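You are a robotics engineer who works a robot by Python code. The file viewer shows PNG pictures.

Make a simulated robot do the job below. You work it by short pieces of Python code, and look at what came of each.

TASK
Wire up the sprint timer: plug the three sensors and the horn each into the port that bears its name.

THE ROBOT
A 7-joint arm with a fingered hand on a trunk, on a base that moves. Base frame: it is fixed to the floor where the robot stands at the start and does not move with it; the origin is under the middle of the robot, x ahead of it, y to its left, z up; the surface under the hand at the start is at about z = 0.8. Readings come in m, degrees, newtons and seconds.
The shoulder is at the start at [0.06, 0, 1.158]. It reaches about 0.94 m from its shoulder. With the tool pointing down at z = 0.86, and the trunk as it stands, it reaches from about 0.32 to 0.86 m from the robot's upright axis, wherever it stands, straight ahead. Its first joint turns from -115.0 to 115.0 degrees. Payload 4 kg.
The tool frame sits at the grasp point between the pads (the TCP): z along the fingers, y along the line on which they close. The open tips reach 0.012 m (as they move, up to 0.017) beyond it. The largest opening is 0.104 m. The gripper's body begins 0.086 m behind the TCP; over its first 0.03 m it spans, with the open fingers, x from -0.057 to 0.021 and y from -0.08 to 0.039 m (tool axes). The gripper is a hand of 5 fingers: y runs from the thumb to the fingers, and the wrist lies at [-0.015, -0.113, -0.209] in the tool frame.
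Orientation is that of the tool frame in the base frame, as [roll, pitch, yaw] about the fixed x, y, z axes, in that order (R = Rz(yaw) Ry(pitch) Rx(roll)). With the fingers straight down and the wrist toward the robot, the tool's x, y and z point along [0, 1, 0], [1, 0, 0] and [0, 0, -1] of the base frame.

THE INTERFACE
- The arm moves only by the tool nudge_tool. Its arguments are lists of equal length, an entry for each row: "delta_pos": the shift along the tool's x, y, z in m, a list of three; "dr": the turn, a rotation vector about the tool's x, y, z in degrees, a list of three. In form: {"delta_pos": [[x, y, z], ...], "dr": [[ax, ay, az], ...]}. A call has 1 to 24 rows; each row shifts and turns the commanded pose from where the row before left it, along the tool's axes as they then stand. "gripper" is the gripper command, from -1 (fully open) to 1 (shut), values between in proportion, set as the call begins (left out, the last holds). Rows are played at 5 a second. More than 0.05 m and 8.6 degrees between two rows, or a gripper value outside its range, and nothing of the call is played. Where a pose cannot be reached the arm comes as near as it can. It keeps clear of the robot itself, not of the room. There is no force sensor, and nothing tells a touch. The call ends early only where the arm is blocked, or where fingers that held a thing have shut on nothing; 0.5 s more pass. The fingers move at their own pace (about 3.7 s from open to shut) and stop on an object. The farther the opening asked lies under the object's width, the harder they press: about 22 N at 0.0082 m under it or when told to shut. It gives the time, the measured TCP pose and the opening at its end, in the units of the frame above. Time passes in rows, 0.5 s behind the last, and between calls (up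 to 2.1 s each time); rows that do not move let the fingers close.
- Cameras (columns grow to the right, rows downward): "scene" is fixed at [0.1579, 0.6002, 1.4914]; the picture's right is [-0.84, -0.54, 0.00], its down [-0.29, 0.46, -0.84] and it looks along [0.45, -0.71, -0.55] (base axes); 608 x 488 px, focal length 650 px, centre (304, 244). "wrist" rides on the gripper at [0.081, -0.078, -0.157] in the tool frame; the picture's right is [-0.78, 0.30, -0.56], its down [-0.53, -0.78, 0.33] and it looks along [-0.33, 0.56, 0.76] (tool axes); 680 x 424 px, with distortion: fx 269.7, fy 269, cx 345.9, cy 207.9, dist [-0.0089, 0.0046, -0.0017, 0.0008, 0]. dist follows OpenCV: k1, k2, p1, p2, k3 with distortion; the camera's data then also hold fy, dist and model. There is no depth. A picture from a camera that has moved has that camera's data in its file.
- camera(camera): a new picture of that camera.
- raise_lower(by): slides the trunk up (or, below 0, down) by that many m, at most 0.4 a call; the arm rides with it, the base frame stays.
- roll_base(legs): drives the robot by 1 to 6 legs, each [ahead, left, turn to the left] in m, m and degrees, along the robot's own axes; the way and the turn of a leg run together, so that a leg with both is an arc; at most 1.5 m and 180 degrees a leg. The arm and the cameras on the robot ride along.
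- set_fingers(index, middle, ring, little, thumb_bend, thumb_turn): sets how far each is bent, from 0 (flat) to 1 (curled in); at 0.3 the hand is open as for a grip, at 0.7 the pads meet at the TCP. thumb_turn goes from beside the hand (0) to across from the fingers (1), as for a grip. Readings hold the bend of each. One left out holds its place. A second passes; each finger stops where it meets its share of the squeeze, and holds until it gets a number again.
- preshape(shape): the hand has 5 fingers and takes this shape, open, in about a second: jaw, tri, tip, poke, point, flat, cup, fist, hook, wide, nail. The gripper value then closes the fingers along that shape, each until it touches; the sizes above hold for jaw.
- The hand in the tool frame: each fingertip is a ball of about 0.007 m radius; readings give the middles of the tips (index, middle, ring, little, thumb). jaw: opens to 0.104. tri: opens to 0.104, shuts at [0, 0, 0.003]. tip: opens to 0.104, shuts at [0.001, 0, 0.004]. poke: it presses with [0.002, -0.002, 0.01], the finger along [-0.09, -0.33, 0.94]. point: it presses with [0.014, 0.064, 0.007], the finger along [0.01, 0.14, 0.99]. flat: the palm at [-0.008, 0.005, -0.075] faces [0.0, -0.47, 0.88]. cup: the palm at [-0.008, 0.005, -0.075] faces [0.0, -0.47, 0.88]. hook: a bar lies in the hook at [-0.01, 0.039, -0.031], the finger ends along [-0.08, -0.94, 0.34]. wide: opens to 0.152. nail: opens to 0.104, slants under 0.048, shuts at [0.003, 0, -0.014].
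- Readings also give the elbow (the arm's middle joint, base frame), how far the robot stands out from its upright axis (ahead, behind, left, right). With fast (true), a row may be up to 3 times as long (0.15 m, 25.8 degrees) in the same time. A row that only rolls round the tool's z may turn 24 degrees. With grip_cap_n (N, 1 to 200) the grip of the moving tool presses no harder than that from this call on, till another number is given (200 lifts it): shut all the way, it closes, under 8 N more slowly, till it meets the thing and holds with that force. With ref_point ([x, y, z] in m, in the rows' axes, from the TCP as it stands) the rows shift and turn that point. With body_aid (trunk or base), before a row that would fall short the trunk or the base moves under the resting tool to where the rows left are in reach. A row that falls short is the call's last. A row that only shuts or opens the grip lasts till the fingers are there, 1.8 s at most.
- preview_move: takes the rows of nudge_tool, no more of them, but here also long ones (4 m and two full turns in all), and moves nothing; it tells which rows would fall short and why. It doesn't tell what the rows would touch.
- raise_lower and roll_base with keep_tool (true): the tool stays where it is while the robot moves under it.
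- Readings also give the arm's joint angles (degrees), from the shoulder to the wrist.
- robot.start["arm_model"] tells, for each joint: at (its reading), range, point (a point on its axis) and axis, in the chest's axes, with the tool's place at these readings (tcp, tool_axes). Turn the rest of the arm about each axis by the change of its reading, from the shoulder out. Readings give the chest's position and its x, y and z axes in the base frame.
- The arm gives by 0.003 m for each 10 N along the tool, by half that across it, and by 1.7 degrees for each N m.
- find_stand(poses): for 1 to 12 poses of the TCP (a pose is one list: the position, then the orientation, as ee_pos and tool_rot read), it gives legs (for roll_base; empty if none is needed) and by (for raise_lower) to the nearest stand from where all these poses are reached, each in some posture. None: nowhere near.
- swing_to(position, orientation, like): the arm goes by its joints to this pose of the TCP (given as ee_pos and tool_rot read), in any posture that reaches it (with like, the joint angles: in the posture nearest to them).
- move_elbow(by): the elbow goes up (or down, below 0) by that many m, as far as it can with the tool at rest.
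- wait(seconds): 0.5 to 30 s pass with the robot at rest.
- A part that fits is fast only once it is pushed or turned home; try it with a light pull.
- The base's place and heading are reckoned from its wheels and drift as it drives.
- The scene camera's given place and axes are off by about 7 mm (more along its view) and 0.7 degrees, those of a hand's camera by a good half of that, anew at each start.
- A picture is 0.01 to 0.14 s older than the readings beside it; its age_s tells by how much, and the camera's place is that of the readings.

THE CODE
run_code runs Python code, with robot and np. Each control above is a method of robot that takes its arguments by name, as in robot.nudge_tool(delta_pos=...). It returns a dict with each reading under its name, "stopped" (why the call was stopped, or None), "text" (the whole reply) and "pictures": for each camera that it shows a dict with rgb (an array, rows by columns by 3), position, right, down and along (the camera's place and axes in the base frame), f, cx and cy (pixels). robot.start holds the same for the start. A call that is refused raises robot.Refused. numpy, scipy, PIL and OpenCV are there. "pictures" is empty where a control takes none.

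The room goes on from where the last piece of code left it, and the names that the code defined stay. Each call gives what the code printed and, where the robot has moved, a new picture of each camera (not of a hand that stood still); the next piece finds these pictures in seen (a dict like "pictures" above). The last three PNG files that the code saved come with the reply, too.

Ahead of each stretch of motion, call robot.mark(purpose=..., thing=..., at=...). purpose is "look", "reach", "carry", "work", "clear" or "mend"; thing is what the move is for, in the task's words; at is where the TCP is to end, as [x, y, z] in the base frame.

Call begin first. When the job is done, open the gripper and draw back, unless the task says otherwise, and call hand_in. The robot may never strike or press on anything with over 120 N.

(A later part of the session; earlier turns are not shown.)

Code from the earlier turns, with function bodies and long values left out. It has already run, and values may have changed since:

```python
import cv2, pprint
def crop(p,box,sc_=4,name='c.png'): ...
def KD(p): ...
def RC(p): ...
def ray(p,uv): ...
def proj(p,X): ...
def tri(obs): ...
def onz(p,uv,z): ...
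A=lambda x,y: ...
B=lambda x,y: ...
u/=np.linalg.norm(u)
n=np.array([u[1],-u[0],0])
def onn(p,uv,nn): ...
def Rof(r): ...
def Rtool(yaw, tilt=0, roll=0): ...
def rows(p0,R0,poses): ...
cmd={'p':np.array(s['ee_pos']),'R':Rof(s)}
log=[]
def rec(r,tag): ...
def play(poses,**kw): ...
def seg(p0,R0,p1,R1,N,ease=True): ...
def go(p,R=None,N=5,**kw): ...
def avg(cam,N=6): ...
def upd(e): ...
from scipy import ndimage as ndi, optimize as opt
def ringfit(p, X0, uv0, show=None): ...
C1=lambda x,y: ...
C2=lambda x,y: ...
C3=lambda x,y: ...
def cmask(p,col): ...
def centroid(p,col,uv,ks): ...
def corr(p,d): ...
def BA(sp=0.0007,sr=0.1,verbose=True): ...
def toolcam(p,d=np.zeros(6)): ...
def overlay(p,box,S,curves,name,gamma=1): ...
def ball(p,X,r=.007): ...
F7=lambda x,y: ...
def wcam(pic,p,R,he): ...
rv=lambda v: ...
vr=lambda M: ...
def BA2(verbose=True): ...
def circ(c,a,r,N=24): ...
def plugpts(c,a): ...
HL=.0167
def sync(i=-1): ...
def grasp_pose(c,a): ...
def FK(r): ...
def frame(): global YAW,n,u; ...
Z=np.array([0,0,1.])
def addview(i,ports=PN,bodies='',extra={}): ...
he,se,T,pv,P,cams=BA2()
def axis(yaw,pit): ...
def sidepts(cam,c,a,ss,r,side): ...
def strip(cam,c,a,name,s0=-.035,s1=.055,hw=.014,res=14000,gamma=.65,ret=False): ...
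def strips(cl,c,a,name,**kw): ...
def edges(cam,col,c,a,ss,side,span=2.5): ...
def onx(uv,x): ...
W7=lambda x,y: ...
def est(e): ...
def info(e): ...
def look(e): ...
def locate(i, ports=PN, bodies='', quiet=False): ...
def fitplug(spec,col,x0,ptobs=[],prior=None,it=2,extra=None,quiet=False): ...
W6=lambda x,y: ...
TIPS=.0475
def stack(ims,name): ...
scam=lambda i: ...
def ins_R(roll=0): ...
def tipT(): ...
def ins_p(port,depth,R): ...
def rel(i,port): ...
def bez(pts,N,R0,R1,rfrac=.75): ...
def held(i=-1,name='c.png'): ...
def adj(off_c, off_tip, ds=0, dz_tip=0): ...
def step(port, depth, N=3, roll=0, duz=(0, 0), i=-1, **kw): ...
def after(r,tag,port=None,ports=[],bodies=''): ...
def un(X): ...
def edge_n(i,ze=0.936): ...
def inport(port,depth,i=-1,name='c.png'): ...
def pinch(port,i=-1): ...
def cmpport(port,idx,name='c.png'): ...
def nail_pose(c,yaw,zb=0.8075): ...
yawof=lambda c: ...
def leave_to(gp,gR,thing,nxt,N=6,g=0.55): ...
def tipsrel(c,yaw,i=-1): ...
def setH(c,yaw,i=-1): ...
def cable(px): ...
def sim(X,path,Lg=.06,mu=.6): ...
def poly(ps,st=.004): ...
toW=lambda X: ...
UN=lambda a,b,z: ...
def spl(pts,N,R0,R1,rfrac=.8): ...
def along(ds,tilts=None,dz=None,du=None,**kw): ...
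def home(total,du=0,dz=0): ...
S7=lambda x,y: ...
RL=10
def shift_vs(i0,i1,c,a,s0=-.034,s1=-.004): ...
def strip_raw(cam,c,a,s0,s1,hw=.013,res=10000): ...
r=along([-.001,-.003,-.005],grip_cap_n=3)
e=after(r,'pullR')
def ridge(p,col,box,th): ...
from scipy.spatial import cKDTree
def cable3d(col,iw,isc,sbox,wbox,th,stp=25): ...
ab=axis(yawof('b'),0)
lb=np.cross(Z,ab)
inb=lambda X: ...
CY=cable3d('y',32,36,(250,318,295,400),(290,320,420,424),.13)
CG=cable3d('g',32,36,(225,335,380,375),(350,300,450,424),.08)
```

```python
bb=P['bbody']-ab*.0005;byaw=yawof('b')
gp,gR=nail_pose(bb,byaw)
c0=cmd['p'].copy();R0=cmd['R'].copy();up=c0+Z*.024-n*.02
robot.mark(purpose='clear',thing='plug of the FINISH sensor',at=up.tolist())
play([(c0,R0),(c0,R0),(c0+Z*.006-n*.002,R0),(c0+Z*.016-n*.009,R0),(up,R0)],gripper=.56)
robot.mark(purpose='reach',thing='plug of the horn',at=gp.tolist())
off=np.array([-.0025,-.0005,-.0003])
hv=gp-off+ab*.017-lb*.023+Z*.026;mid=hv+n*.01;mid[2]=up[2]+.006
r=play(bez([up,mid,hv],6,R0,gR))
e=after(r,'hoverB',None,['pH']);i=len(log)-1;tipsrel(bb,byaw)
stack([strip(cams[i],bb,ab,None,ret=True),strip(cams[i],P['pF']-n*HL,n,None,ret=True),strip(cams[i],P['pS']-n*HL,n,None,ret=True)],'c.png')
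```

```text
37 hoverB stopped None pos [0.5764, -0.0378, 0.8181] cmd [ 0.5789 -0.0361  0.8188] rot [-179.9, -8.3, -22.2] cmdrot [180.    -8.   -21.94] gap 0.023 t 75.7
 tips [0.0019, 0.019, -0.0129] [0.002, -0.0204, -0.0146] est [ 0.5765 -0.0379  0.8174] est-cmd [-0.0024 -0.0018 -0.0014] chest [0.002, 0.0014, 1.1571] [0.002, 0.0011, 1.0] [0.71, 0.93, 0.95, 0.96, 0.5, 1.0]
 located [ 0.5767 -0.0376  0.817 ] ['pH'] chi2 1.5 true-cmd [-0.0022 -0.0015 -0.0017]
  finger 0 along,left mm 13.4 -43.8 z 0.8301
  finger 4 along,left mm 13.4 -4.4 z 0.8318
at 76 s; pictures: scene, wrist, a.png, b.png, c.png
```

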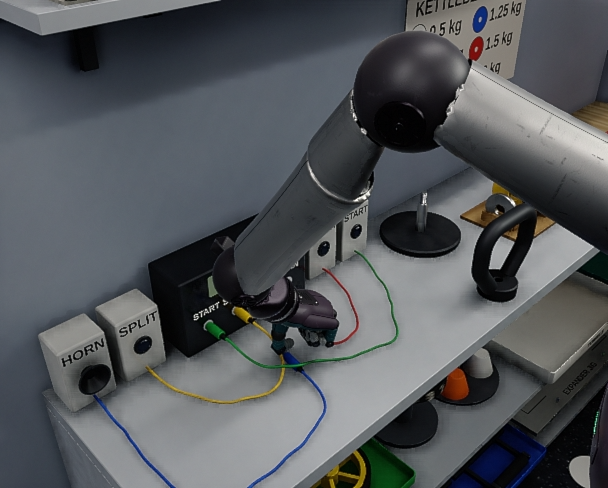

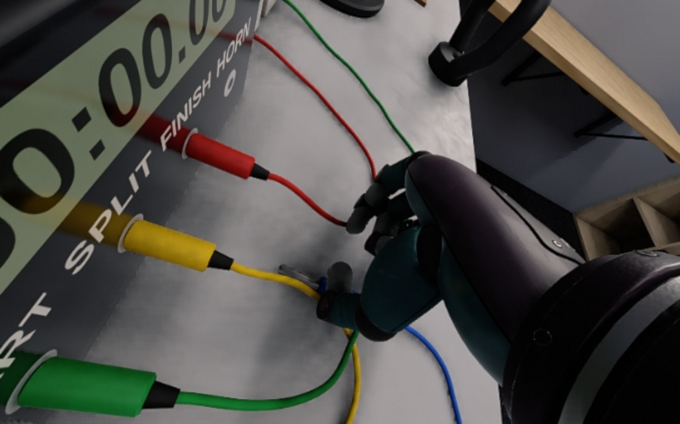

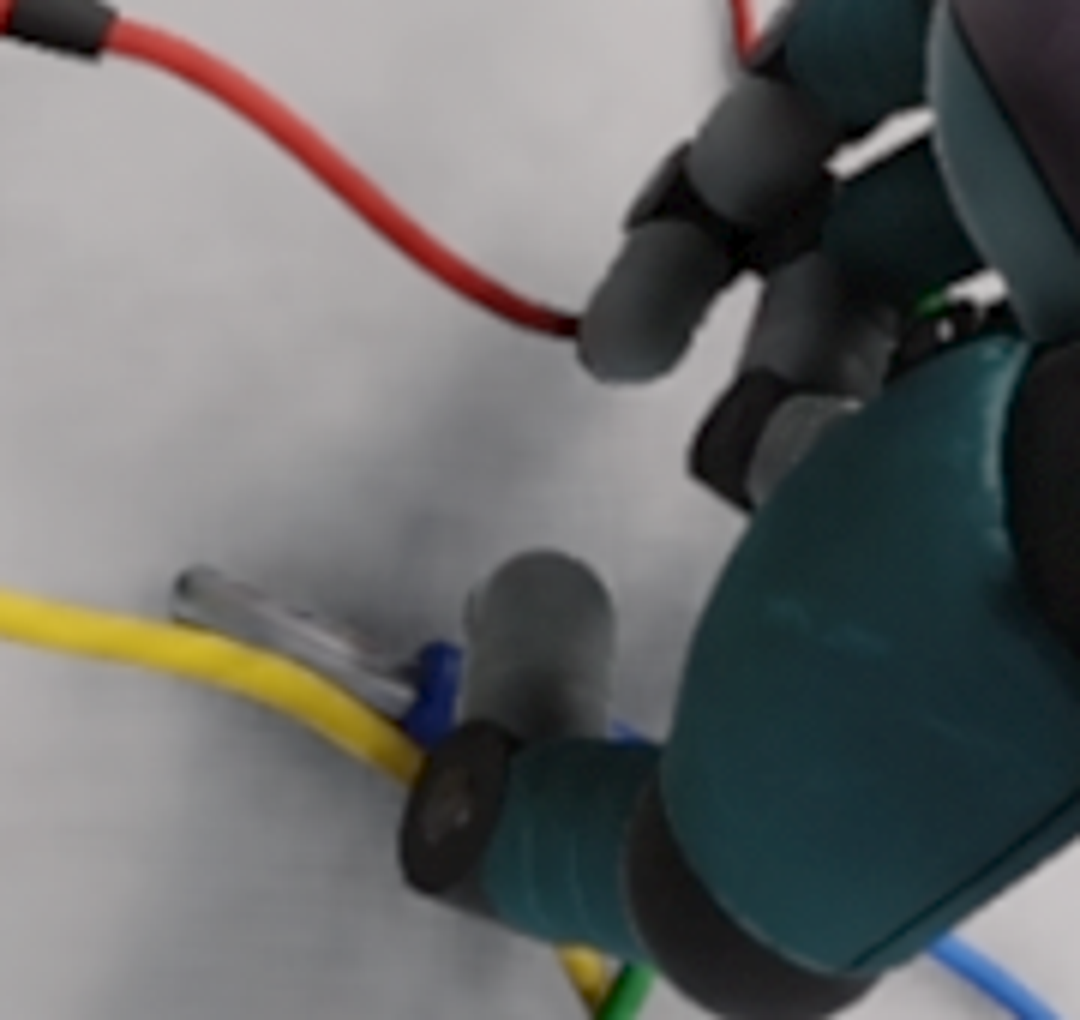

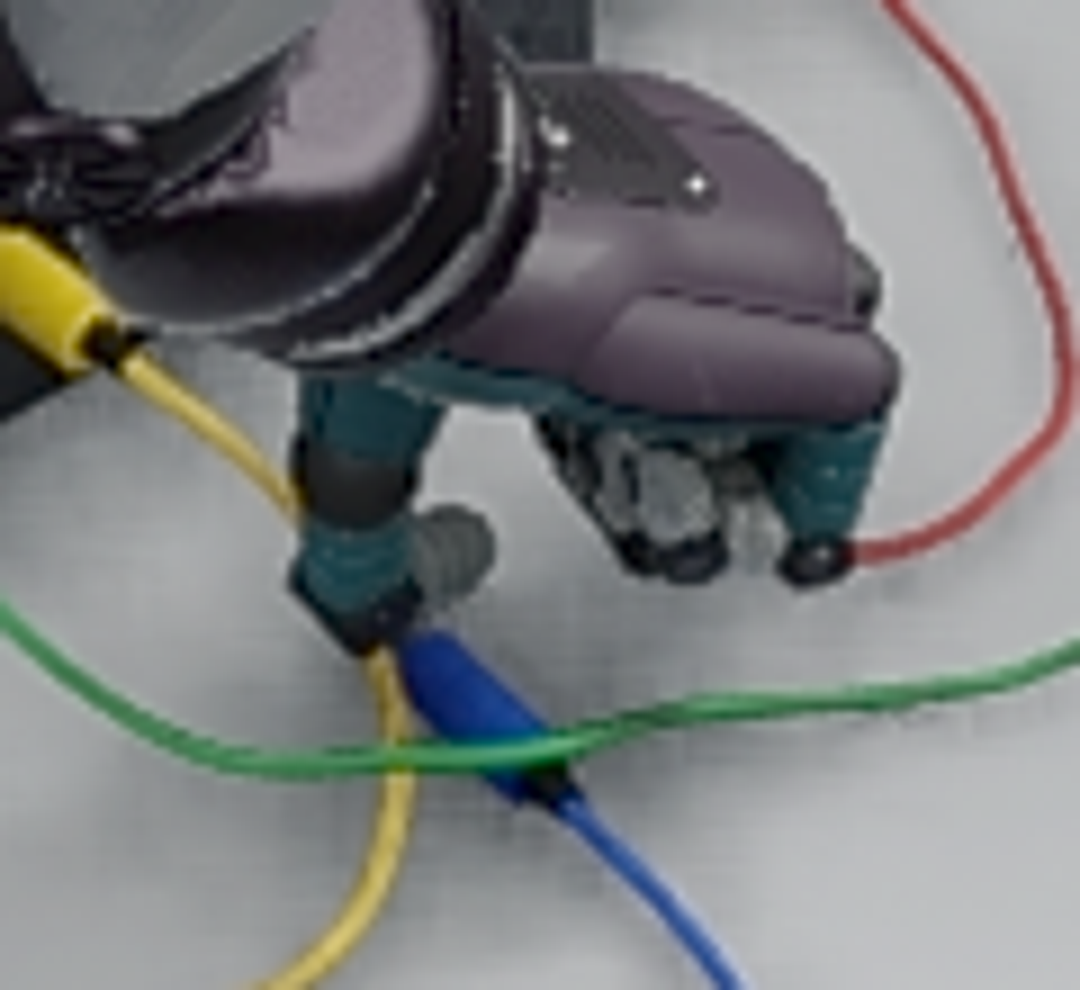

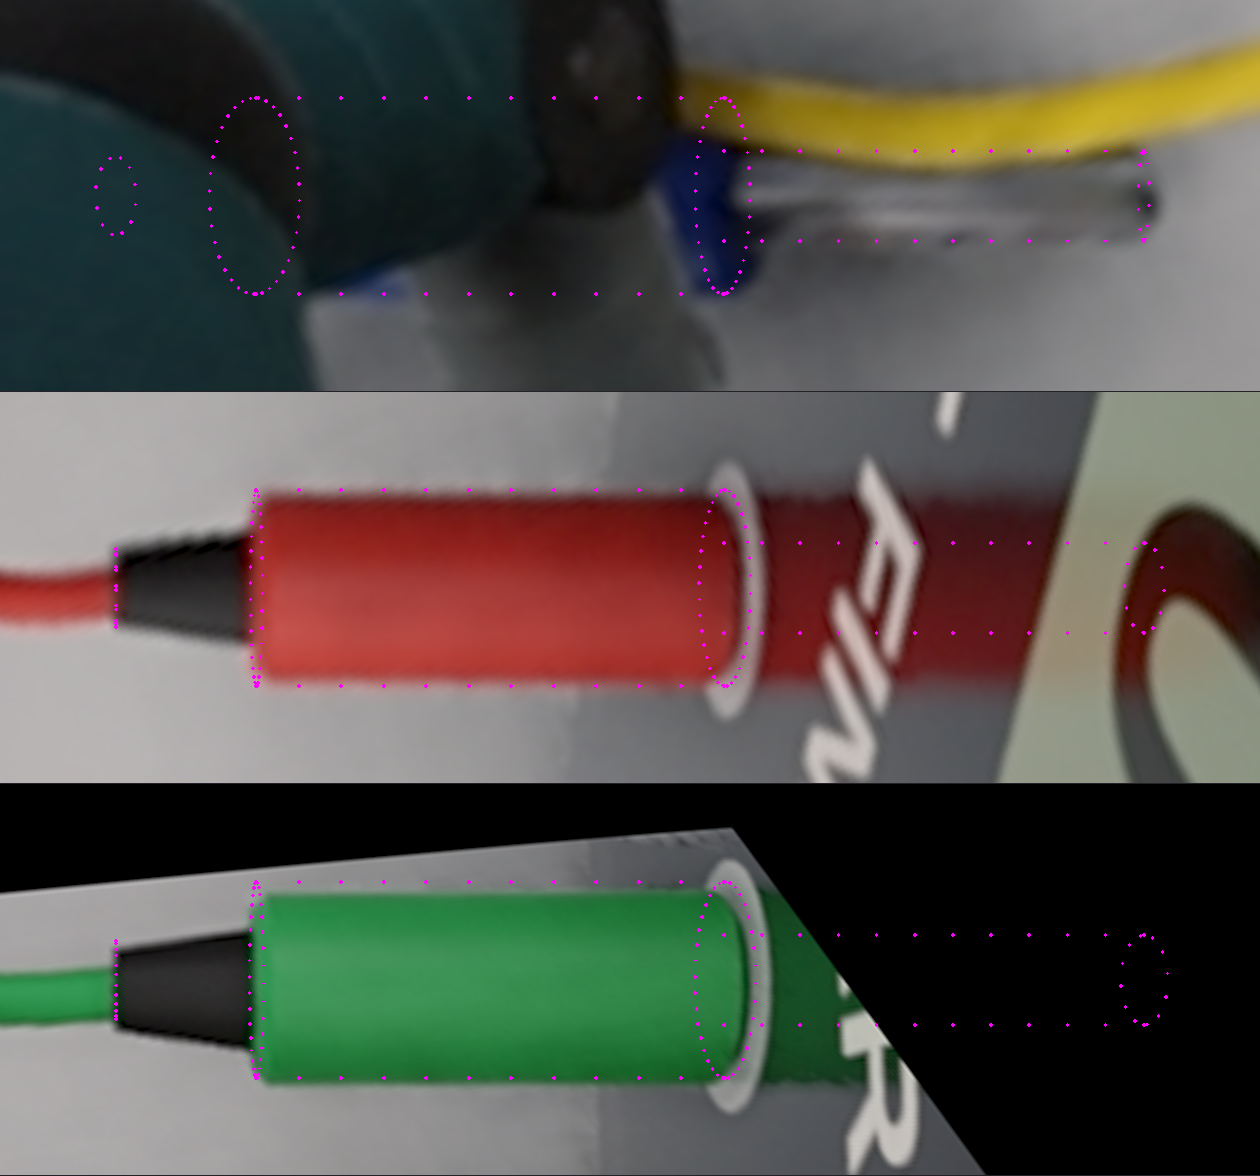

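```python
bb=bb+ab*.0004
c0=cmd['p'].copy();t0=np.array([13.0,-4.4,31.3])
way=[(13,-2,27),(13,4,25.3),(12.5,10.5,22.5),(12,16,17.5),(10,19,12),(5,19.3,9.6),(0,19,9),(-3.8,18.7,8.2)]
poses=[(c0+(ab*(w[0]-t0[0])+lb*(w[1]-t0[1])+Z*(w[2]-t0[2]))*1e-3,gR) for w in way]
e=after(play(poses),'atB',None,['pH']);tipsrel(bb,byaw);i=len(log)-1
stack([strip(cams[i],bb,ab,None,ret=True),strip(scam(i),bb,ab,None,ret=True)],'c.png')
```

```text
38 atB stopped None pos [0.5702, -0.0088, 0.7935] cmd [ 0.572  -0.0084  0.7957] rot [-179.8, -8.2, -22.2] cmdrot [180.    -8.   -21.94] gap 0.0228 t 77.7
 tips [0.0019, 0.019, -0.0129] [0.003, -0.0202, -0.0147] est [ 0.5696 -0.009   0.7938] est-cmd [-0.0024 -0.0006 -0.0019] chest [0.002, 0.0014, 1.1571] [0.002, 0.0011, 1.0] [0.71, 0.93, 0.95, 0.96, 0.5, 1.0]
 located [ 0.5701 -0.0089  0.7937] ['pH'] chi2 1.8 true-cmd [-0.0019 -0.0005 -0.002 ]
  finger 0 along,left mm -3.9 -19.7 z 0.8067
  finger 4 along,left mm -2.9 19.5 z 0.8087
at 78 s; pictures: scene, wrist, a.png, b.png, c.png
```

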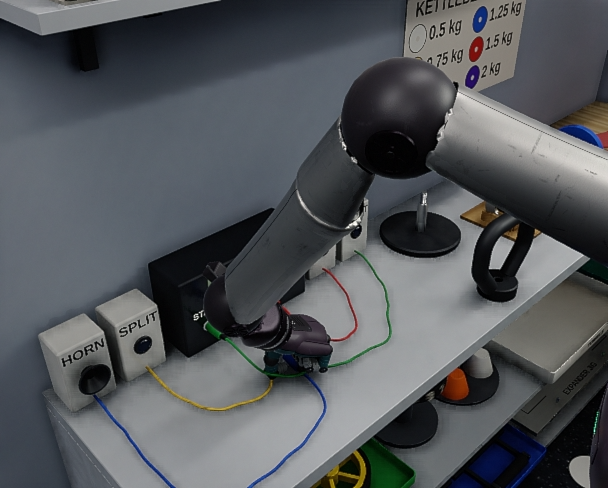

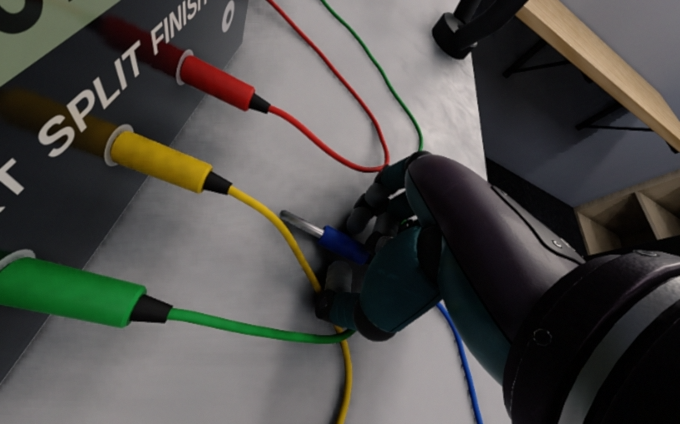

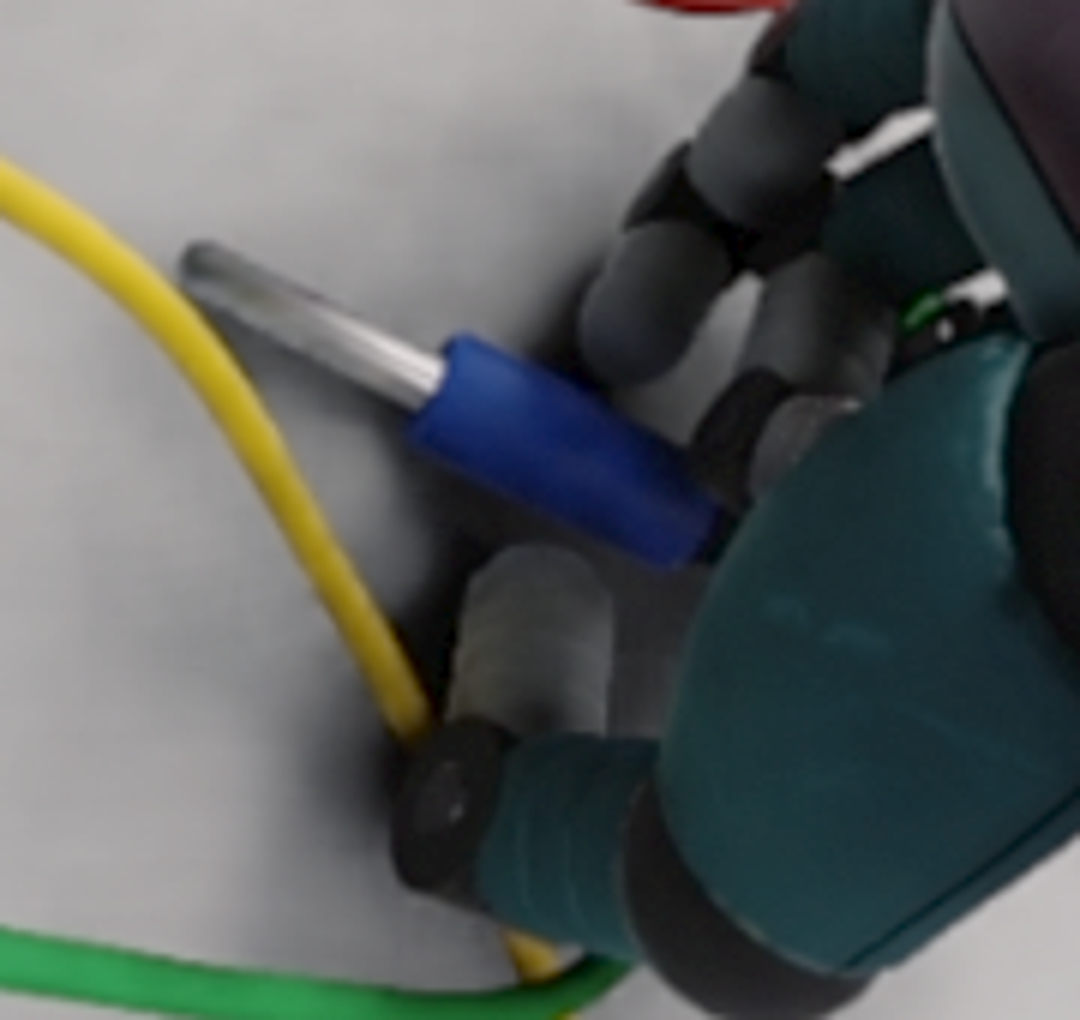

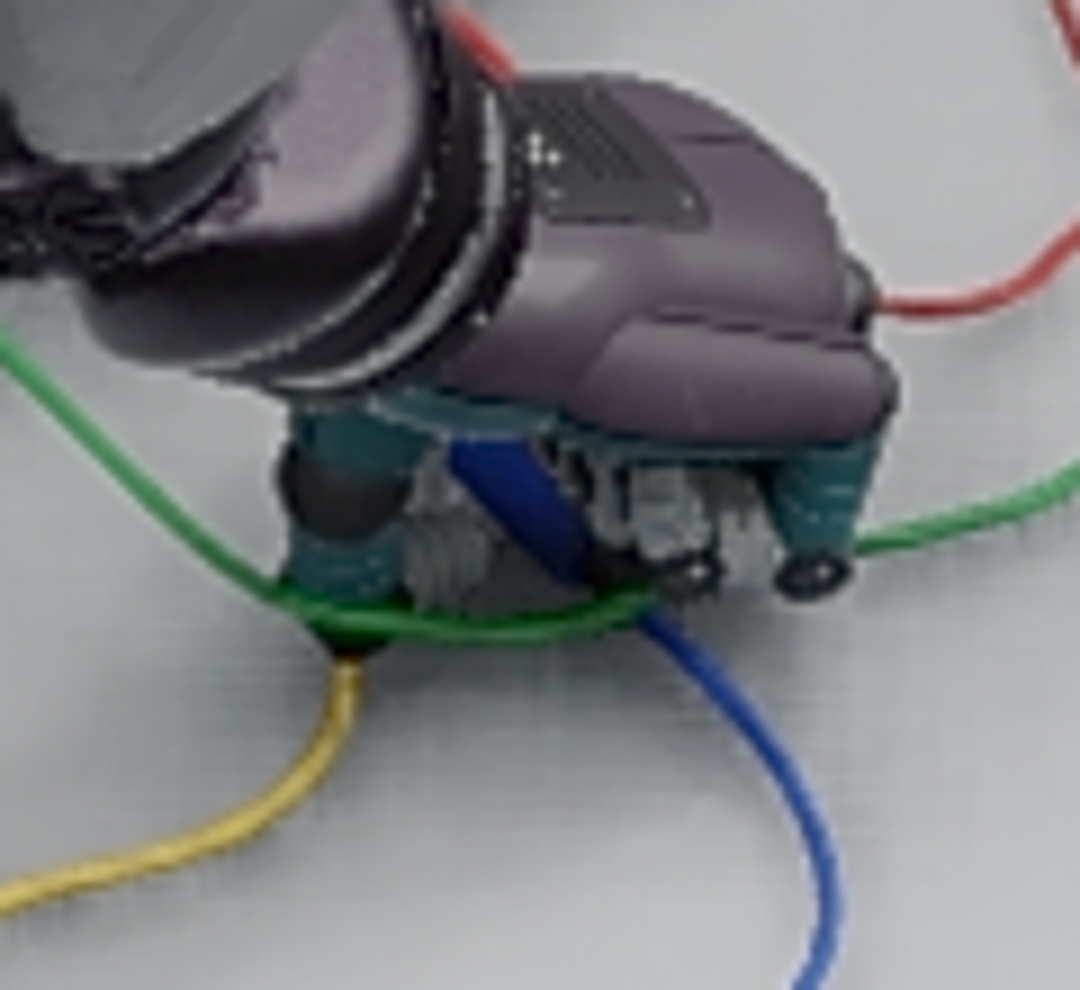

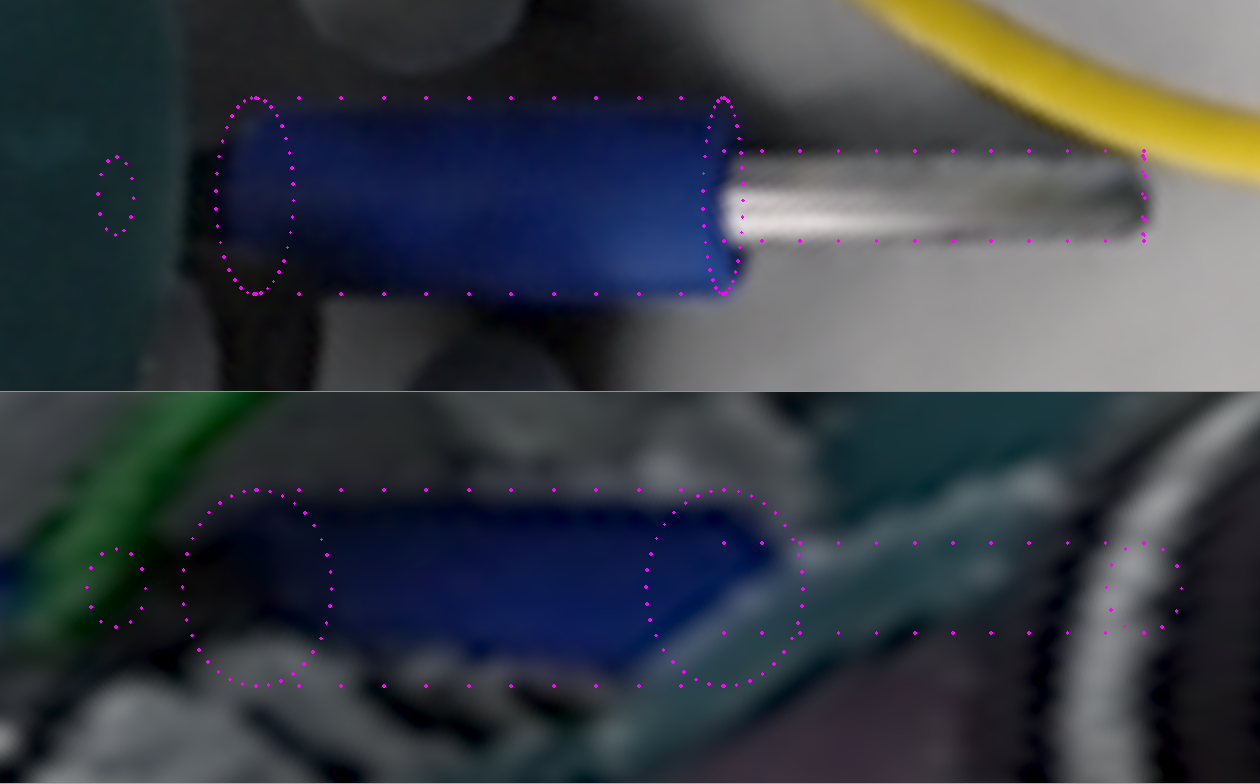

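```python
q=cmd['p']+[0,-0.0002,-0.0017]
r=play([(q,cmd['R'])]*5,gripper=1,grip_cap_n=5);e=after(r,'closedB',None,['pH']);tipsrel(bb,byaw)
setH(bb,byaw);held()
CR=cable3d('r',37,36,(278,303,362,345),(265,60,385,232),.15);q=np.array([un(x) for x in CR]);q=q[np.argsort(-q[:,0])];print((q[::max(1,len(q)//16)]*1e3).round(0).tolist())
```

```text
39 closedB stopped None pos [0.5707, -0.0077, 0.7938] cmd [ 0.572  -0.0086  0.794 ] rot [-179.9, -8.2, -22.2] cmdrot [180.    -8.   -21.94] gap 0.0082 t 79.3
 tips [0.0041, 0.0094, -0.0129] [0.0027, -0.014, -0.0154] est [ 0.5699 -0.0087  0.7933] est-cmd [-0.002  -0.0001 -0.0007] chest [0.0017, 0.0014, 1.1571] [0.0018, 0.0011, 1.0] [0.74, 0.97, 0.99, 1.0, 0.5, 1.0]
 located [ 0.5702 -0.0085  0.793 ] ['pH'] chi2 1.2 true-cmd [-0.0018  0.0001 -0.001 ]
  finger 0 along,left mm -1.7 -9.7 z 0.8063
  finger 4 along,left mm -3.4 13.7 z 0.8087
[[-108.0, -56.0, 849.0], [-111.0, -61.0, 842.0], [-112.0, -64.0, 839.0], [-113.0, -70.0, 834.0], [-116.0, -72.0, 828.0], [-121.0, -72.0, 821.0], [-128.0, -71.0, 811.0], [-136.0, -70.0, 802.0], [-185.0, -133.0, 804.0], [-191.0, -132.0, 803.0], [-194.0, -131.0, 803.0], [-203.0, -126.0, 802.0], [-210.0, -120.0, 802.0], [-215.0, -114.0, 803.0], [-222.0, -105.0, 803.0], [-226.0, -99.0, 803.0], [-231.0, -91.0, 803.0], [-238.0, -80.0, 803.0]]
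at 79 s; pictures: scene, wrist, a.png, b.png, c.png
```

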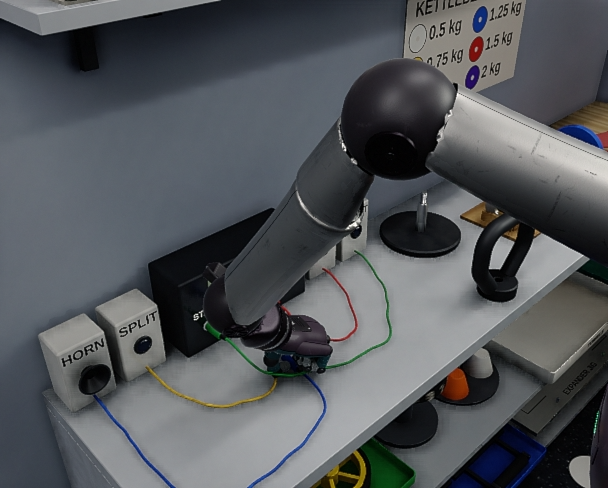

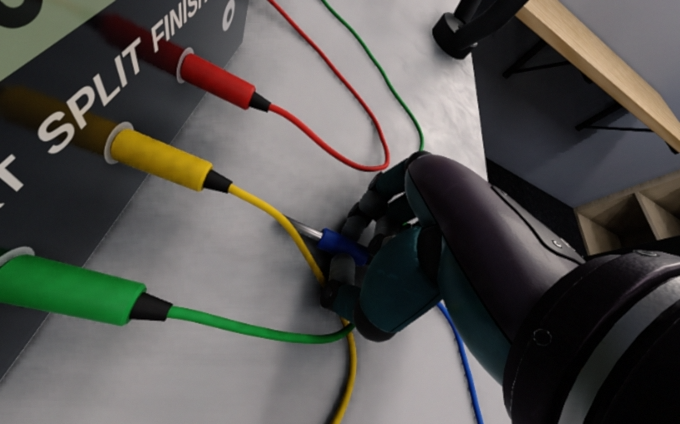

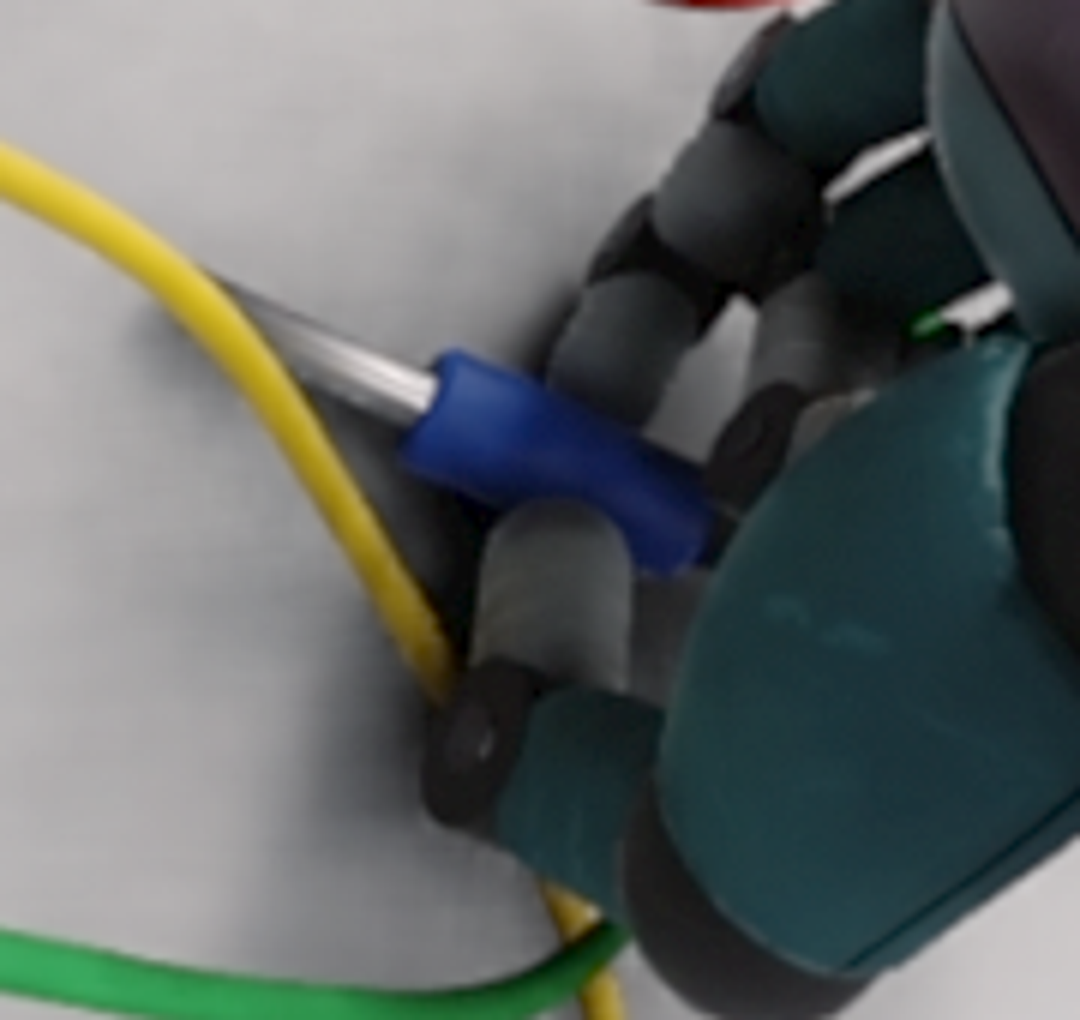

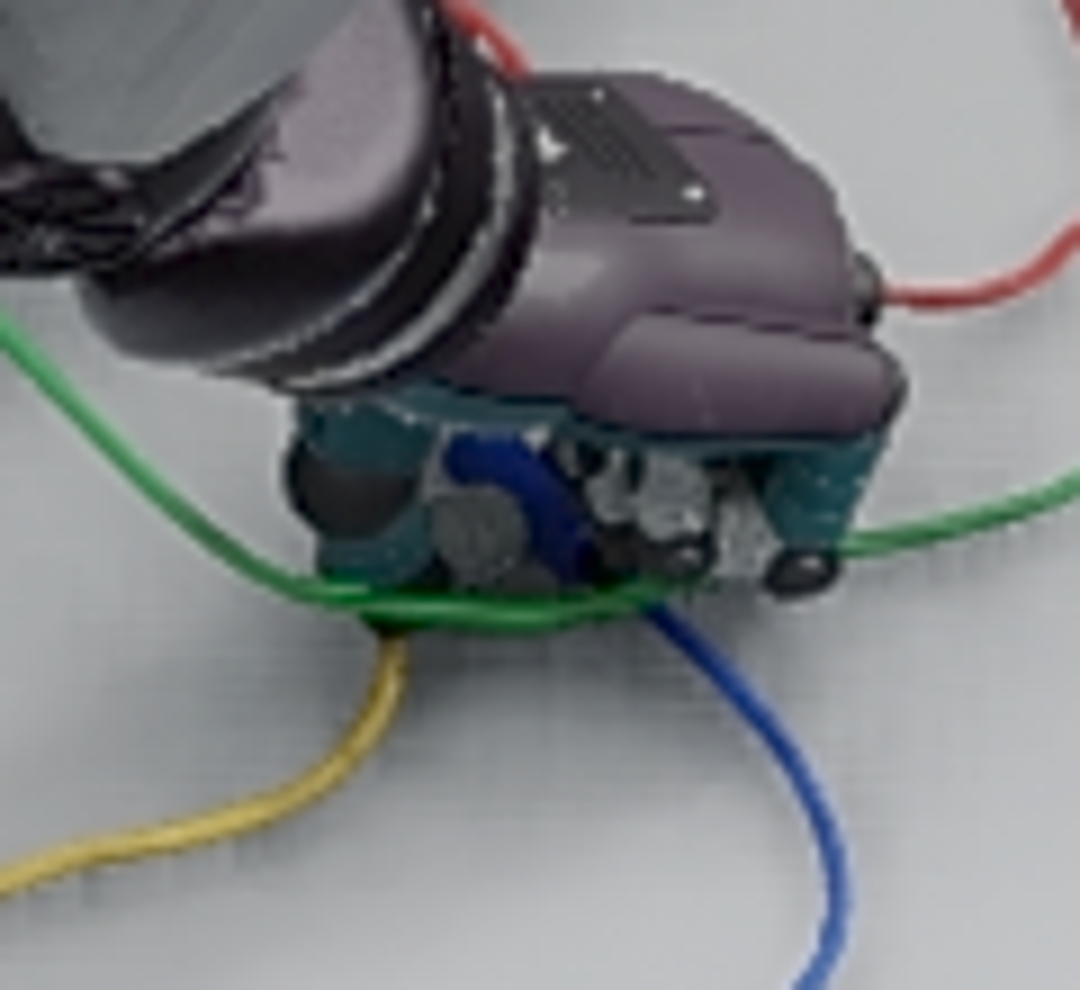

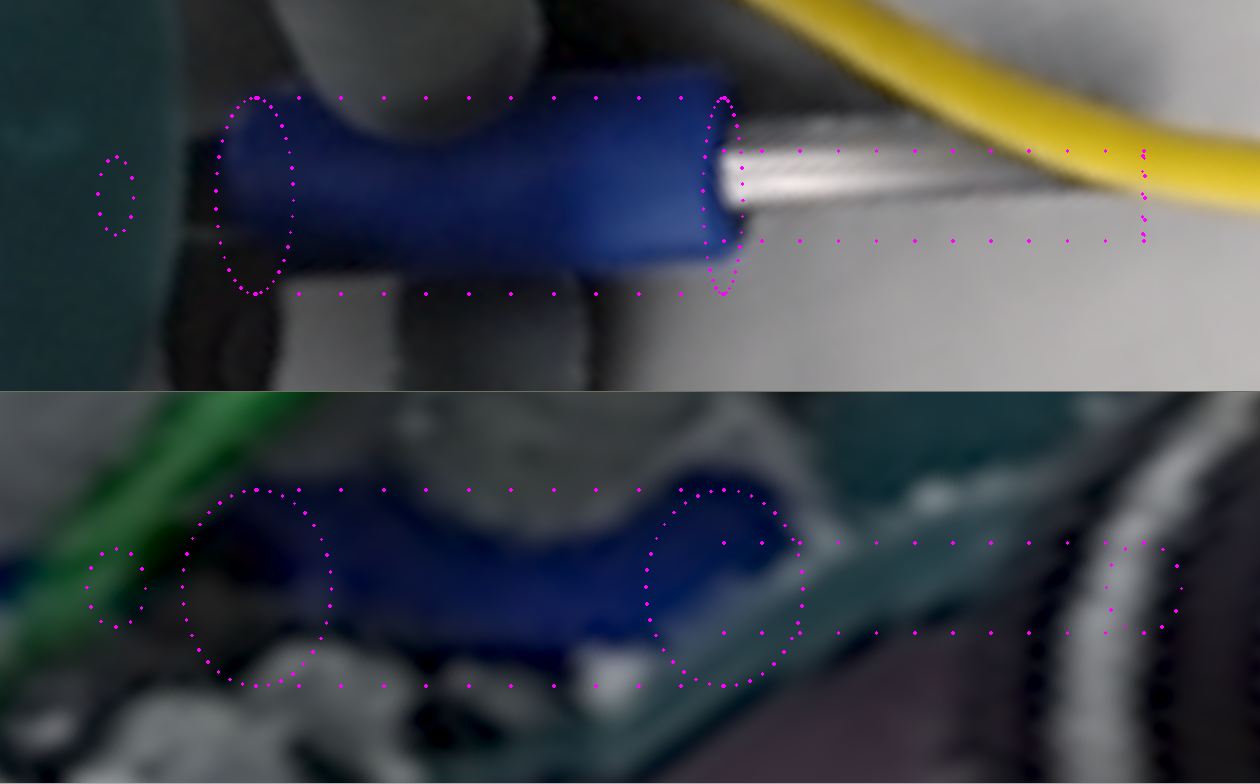

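```python
adj(-22,-50)
Ri=ins_R(RL)
robot.mark(purpose='carry',thing='plug of the horn',at=ins_p('pH',-.003,Ri).tolist())
c0=cmd['p'].copy();R0=cmd['R'].copy()
poses=[(c0+(ab*a_+lb*l_+Z*h_)*1e-3,R0) for a_,l_,h_ in ((0,0,4),(4,-4,8),(9,-10,12),(13,-16,18),(14,-19,26))]
e=after(play(poses),'liftB','pH',['pH'])
```

```text
{'c': array([ 0.0059, -0.0021, -0.0136]), 'a': array([ 0.9885, -0.0512,  0.1422])}
40 liftB stopped None pos [0.5744, -0.0339, 0.8175] cmd [ 0.5779 -0.0314  0.82  ] rot [-179.9, -8.2, -22.2] cmdrot [180.    -8.   -21.94] gap 0.0072 t 80.8
 tips [0.0041, 0.0094, -0.0129] [0.0027, -0.014, -0.0154] est [ 0.5744 -0.034   0.8183] est-cmd [-0.0034 -0.0025 -0.0017] chest [0.0025, 0.001, 1.1574] [0.0019, 0.001, 1.0] [0.74, 1.0, 1.0, 1.0, 0.5, 1.0]
 located [ 0.575  -0.0338  0.8182] ['pH'] chi2 2.4 true-cmd [-0.0028 -0.0023 -0.0018]
 tip rel port mm u,n,z [ 74.24 -60.29 -13.5 ] axis deg [-5.12 -0.01]
at 81 s; pictures: scene, wrist, a.png, b.png, c.png
```

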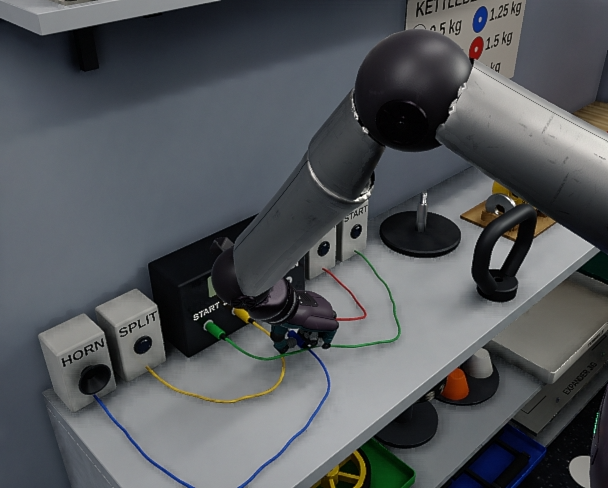

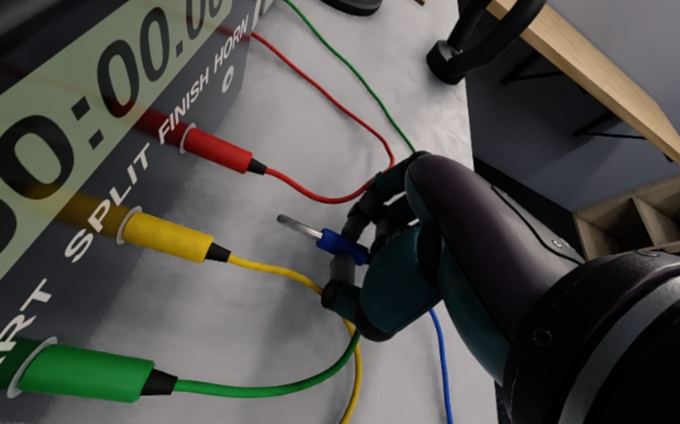

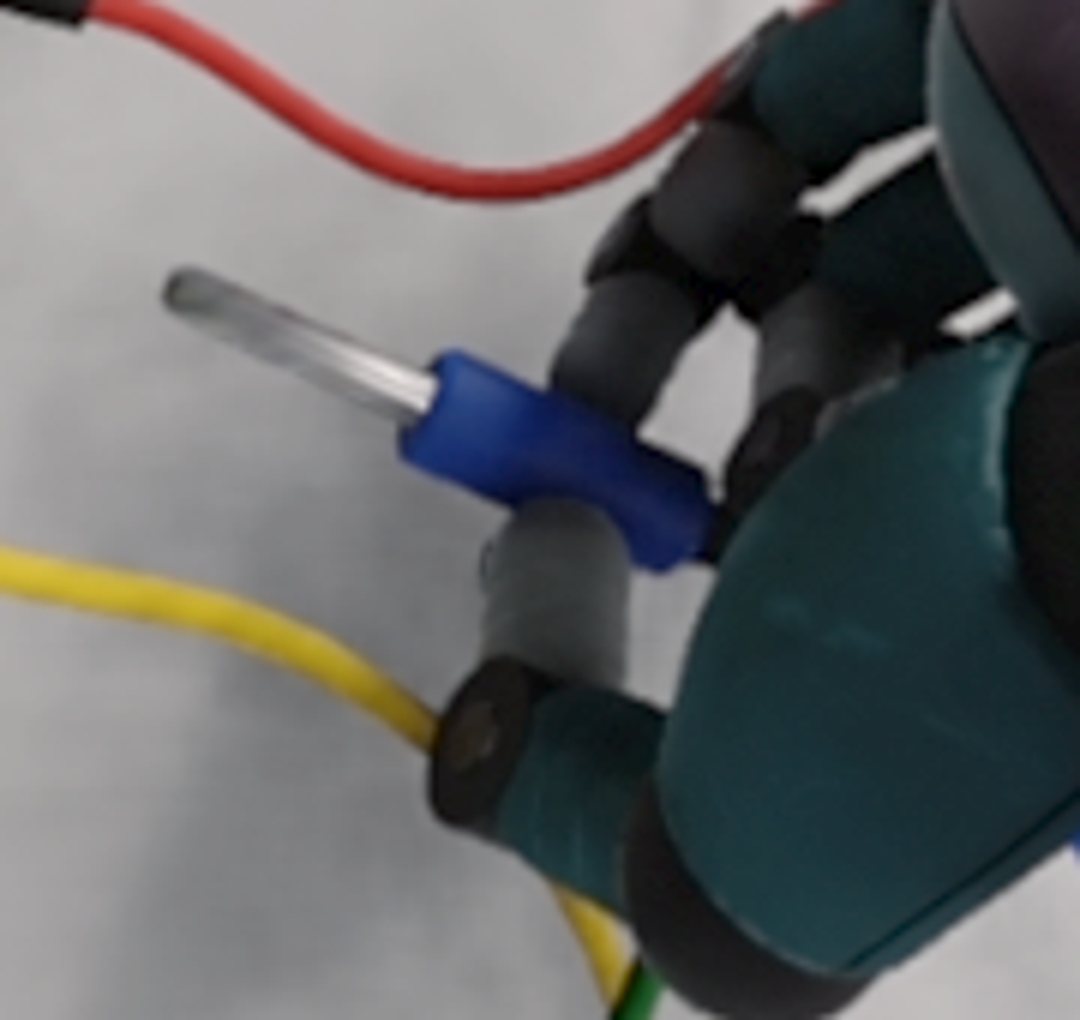

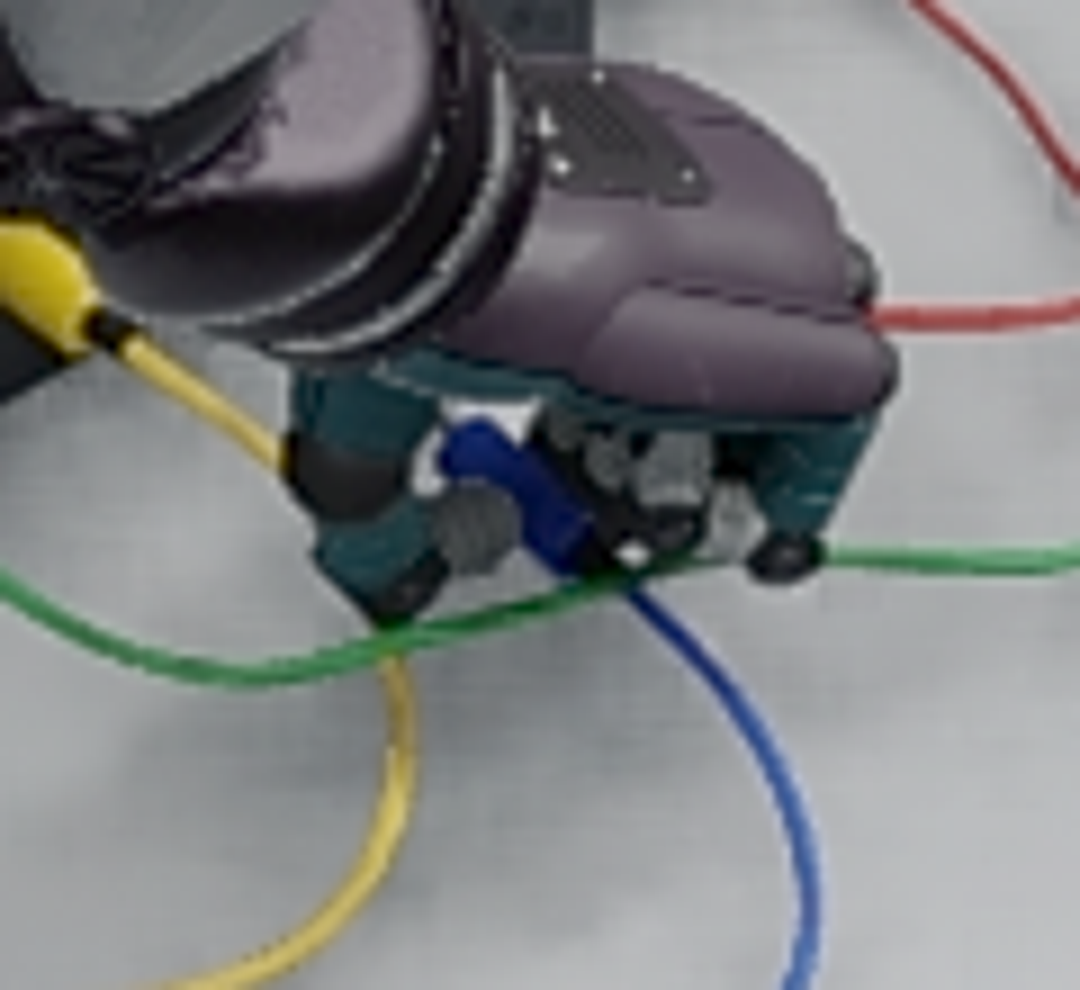

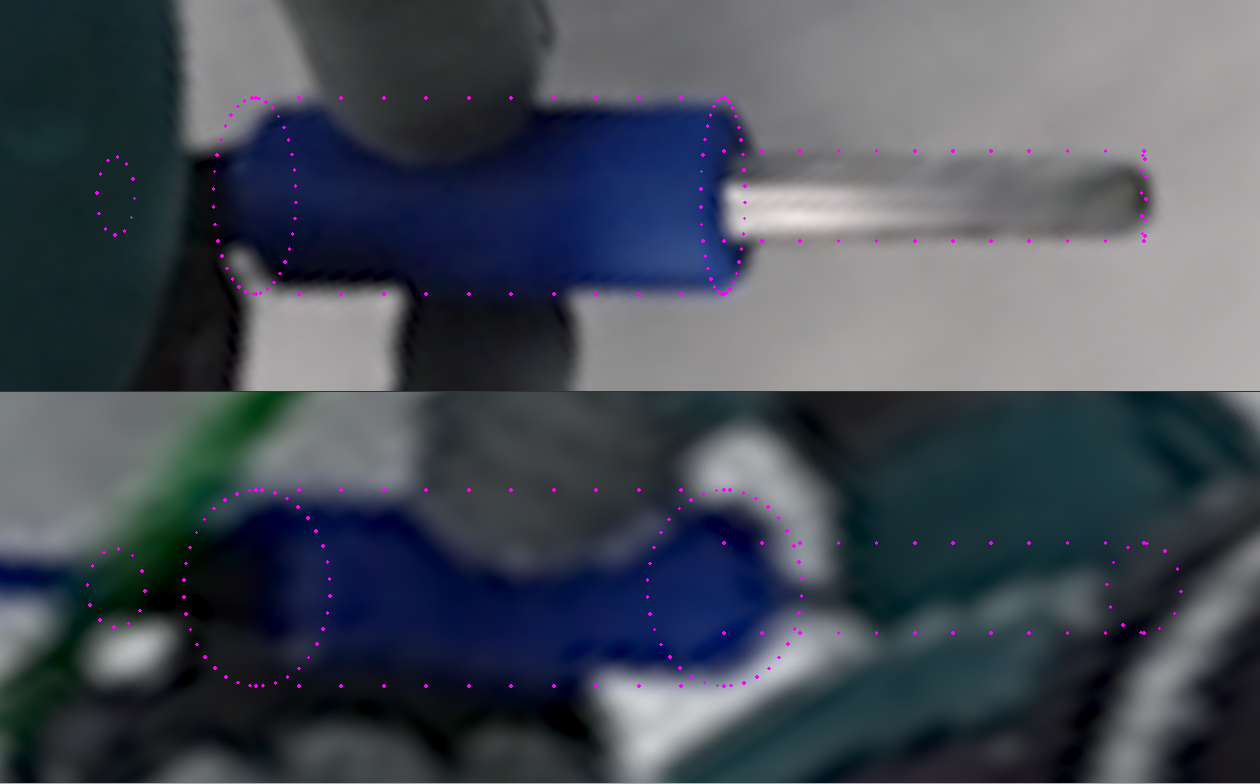

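```python
adj(2,3);Ri=ins_R(RL);off=np.array([-.003,-.002,-.0012])
tg=ins_p('pH',-.024,Ri)-off
c0=cmd['p'].copy();R0=cmd['R'].copy();print(un(c0),un(tg))
poses=spl([c0,c0+Z*.016-u*.002,c0+Z*.024-u*.022,c0+Z*.022-u*.055+n*.004,tg-n*.02+u*.002+Z*.002,tg-n*.008],11,R0,Ri)+[(tg-n*.003,Ri),(tg,Ri)]
print([un(p+off+R@tipT()).round(3).tolist() for p,R in poses])
e=after(play(poses),'preB','pH',['pH']);shift_vs(40,41,P['pF']-n*HL,n)
```

```text
{'c': array([ 0.0059, -0.002 , -0.0136]), 'a': array([ 0.9886, -0.0495,  0.1422])}
[-0.0851 -0.1096  0.82  ] [-0.1616 -0.0731  0.8328]
[[-0.09, -0.061, 0.839], [-0.091, -0.06, 0.847], [-0.098, -0.061, 0.854], [-0.109, -0.061, 0.857], [-0.122, -0.06, 0.858], [-0.134, -0.059, 0.857], [-0.145, -0.056, 0.855], [-0.156, -0.052, 0.851], [-0.162, -0.045, 0.848], [-0.165, -0.038, 0.847], [-0.165, -0.032, 0.846], [-0.165, -0.027, 0.846], [-0.165, -0.024, 0.846]]
41 preB stopped None pos [0.5923, -0.1171, 0.8308] cmd [ 0.5947 -0.1145  0.8328] rot [-169.9, -7.9, -18.4] cmdrot [-169.92   -7.57  -18.28] gap 0.0072 t 83.8
 tips [0.0041, 0.0094, -0.0129] [0.0027, -0.014, -0.0154] est [ 0.592  -0.1169  0.8313] est-cmd [-0.0027 -0.0024 -0.0015] chest [0.0022, 0.0007, 1.1581] [0.0021, 0.0005, 1.0] [0.74, 1.0, 1.0, 1.0, 0.5, 1.0]
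 located [ 0.5913 -0.1161  0.831 ] ['pH'] chi2 6.4 true-cmd [-0.0034 -0.0016 -0.0018]
 tip rel port mm u,n,z [  0.31 -24.54  -0.3 ] axis deg [-0.01  0.29]
landmark seen shifted along,right mm -0.4 0.3 score 0.938
at 84 s; pictures: scene, wrist, a.png, b.png, c.png
```

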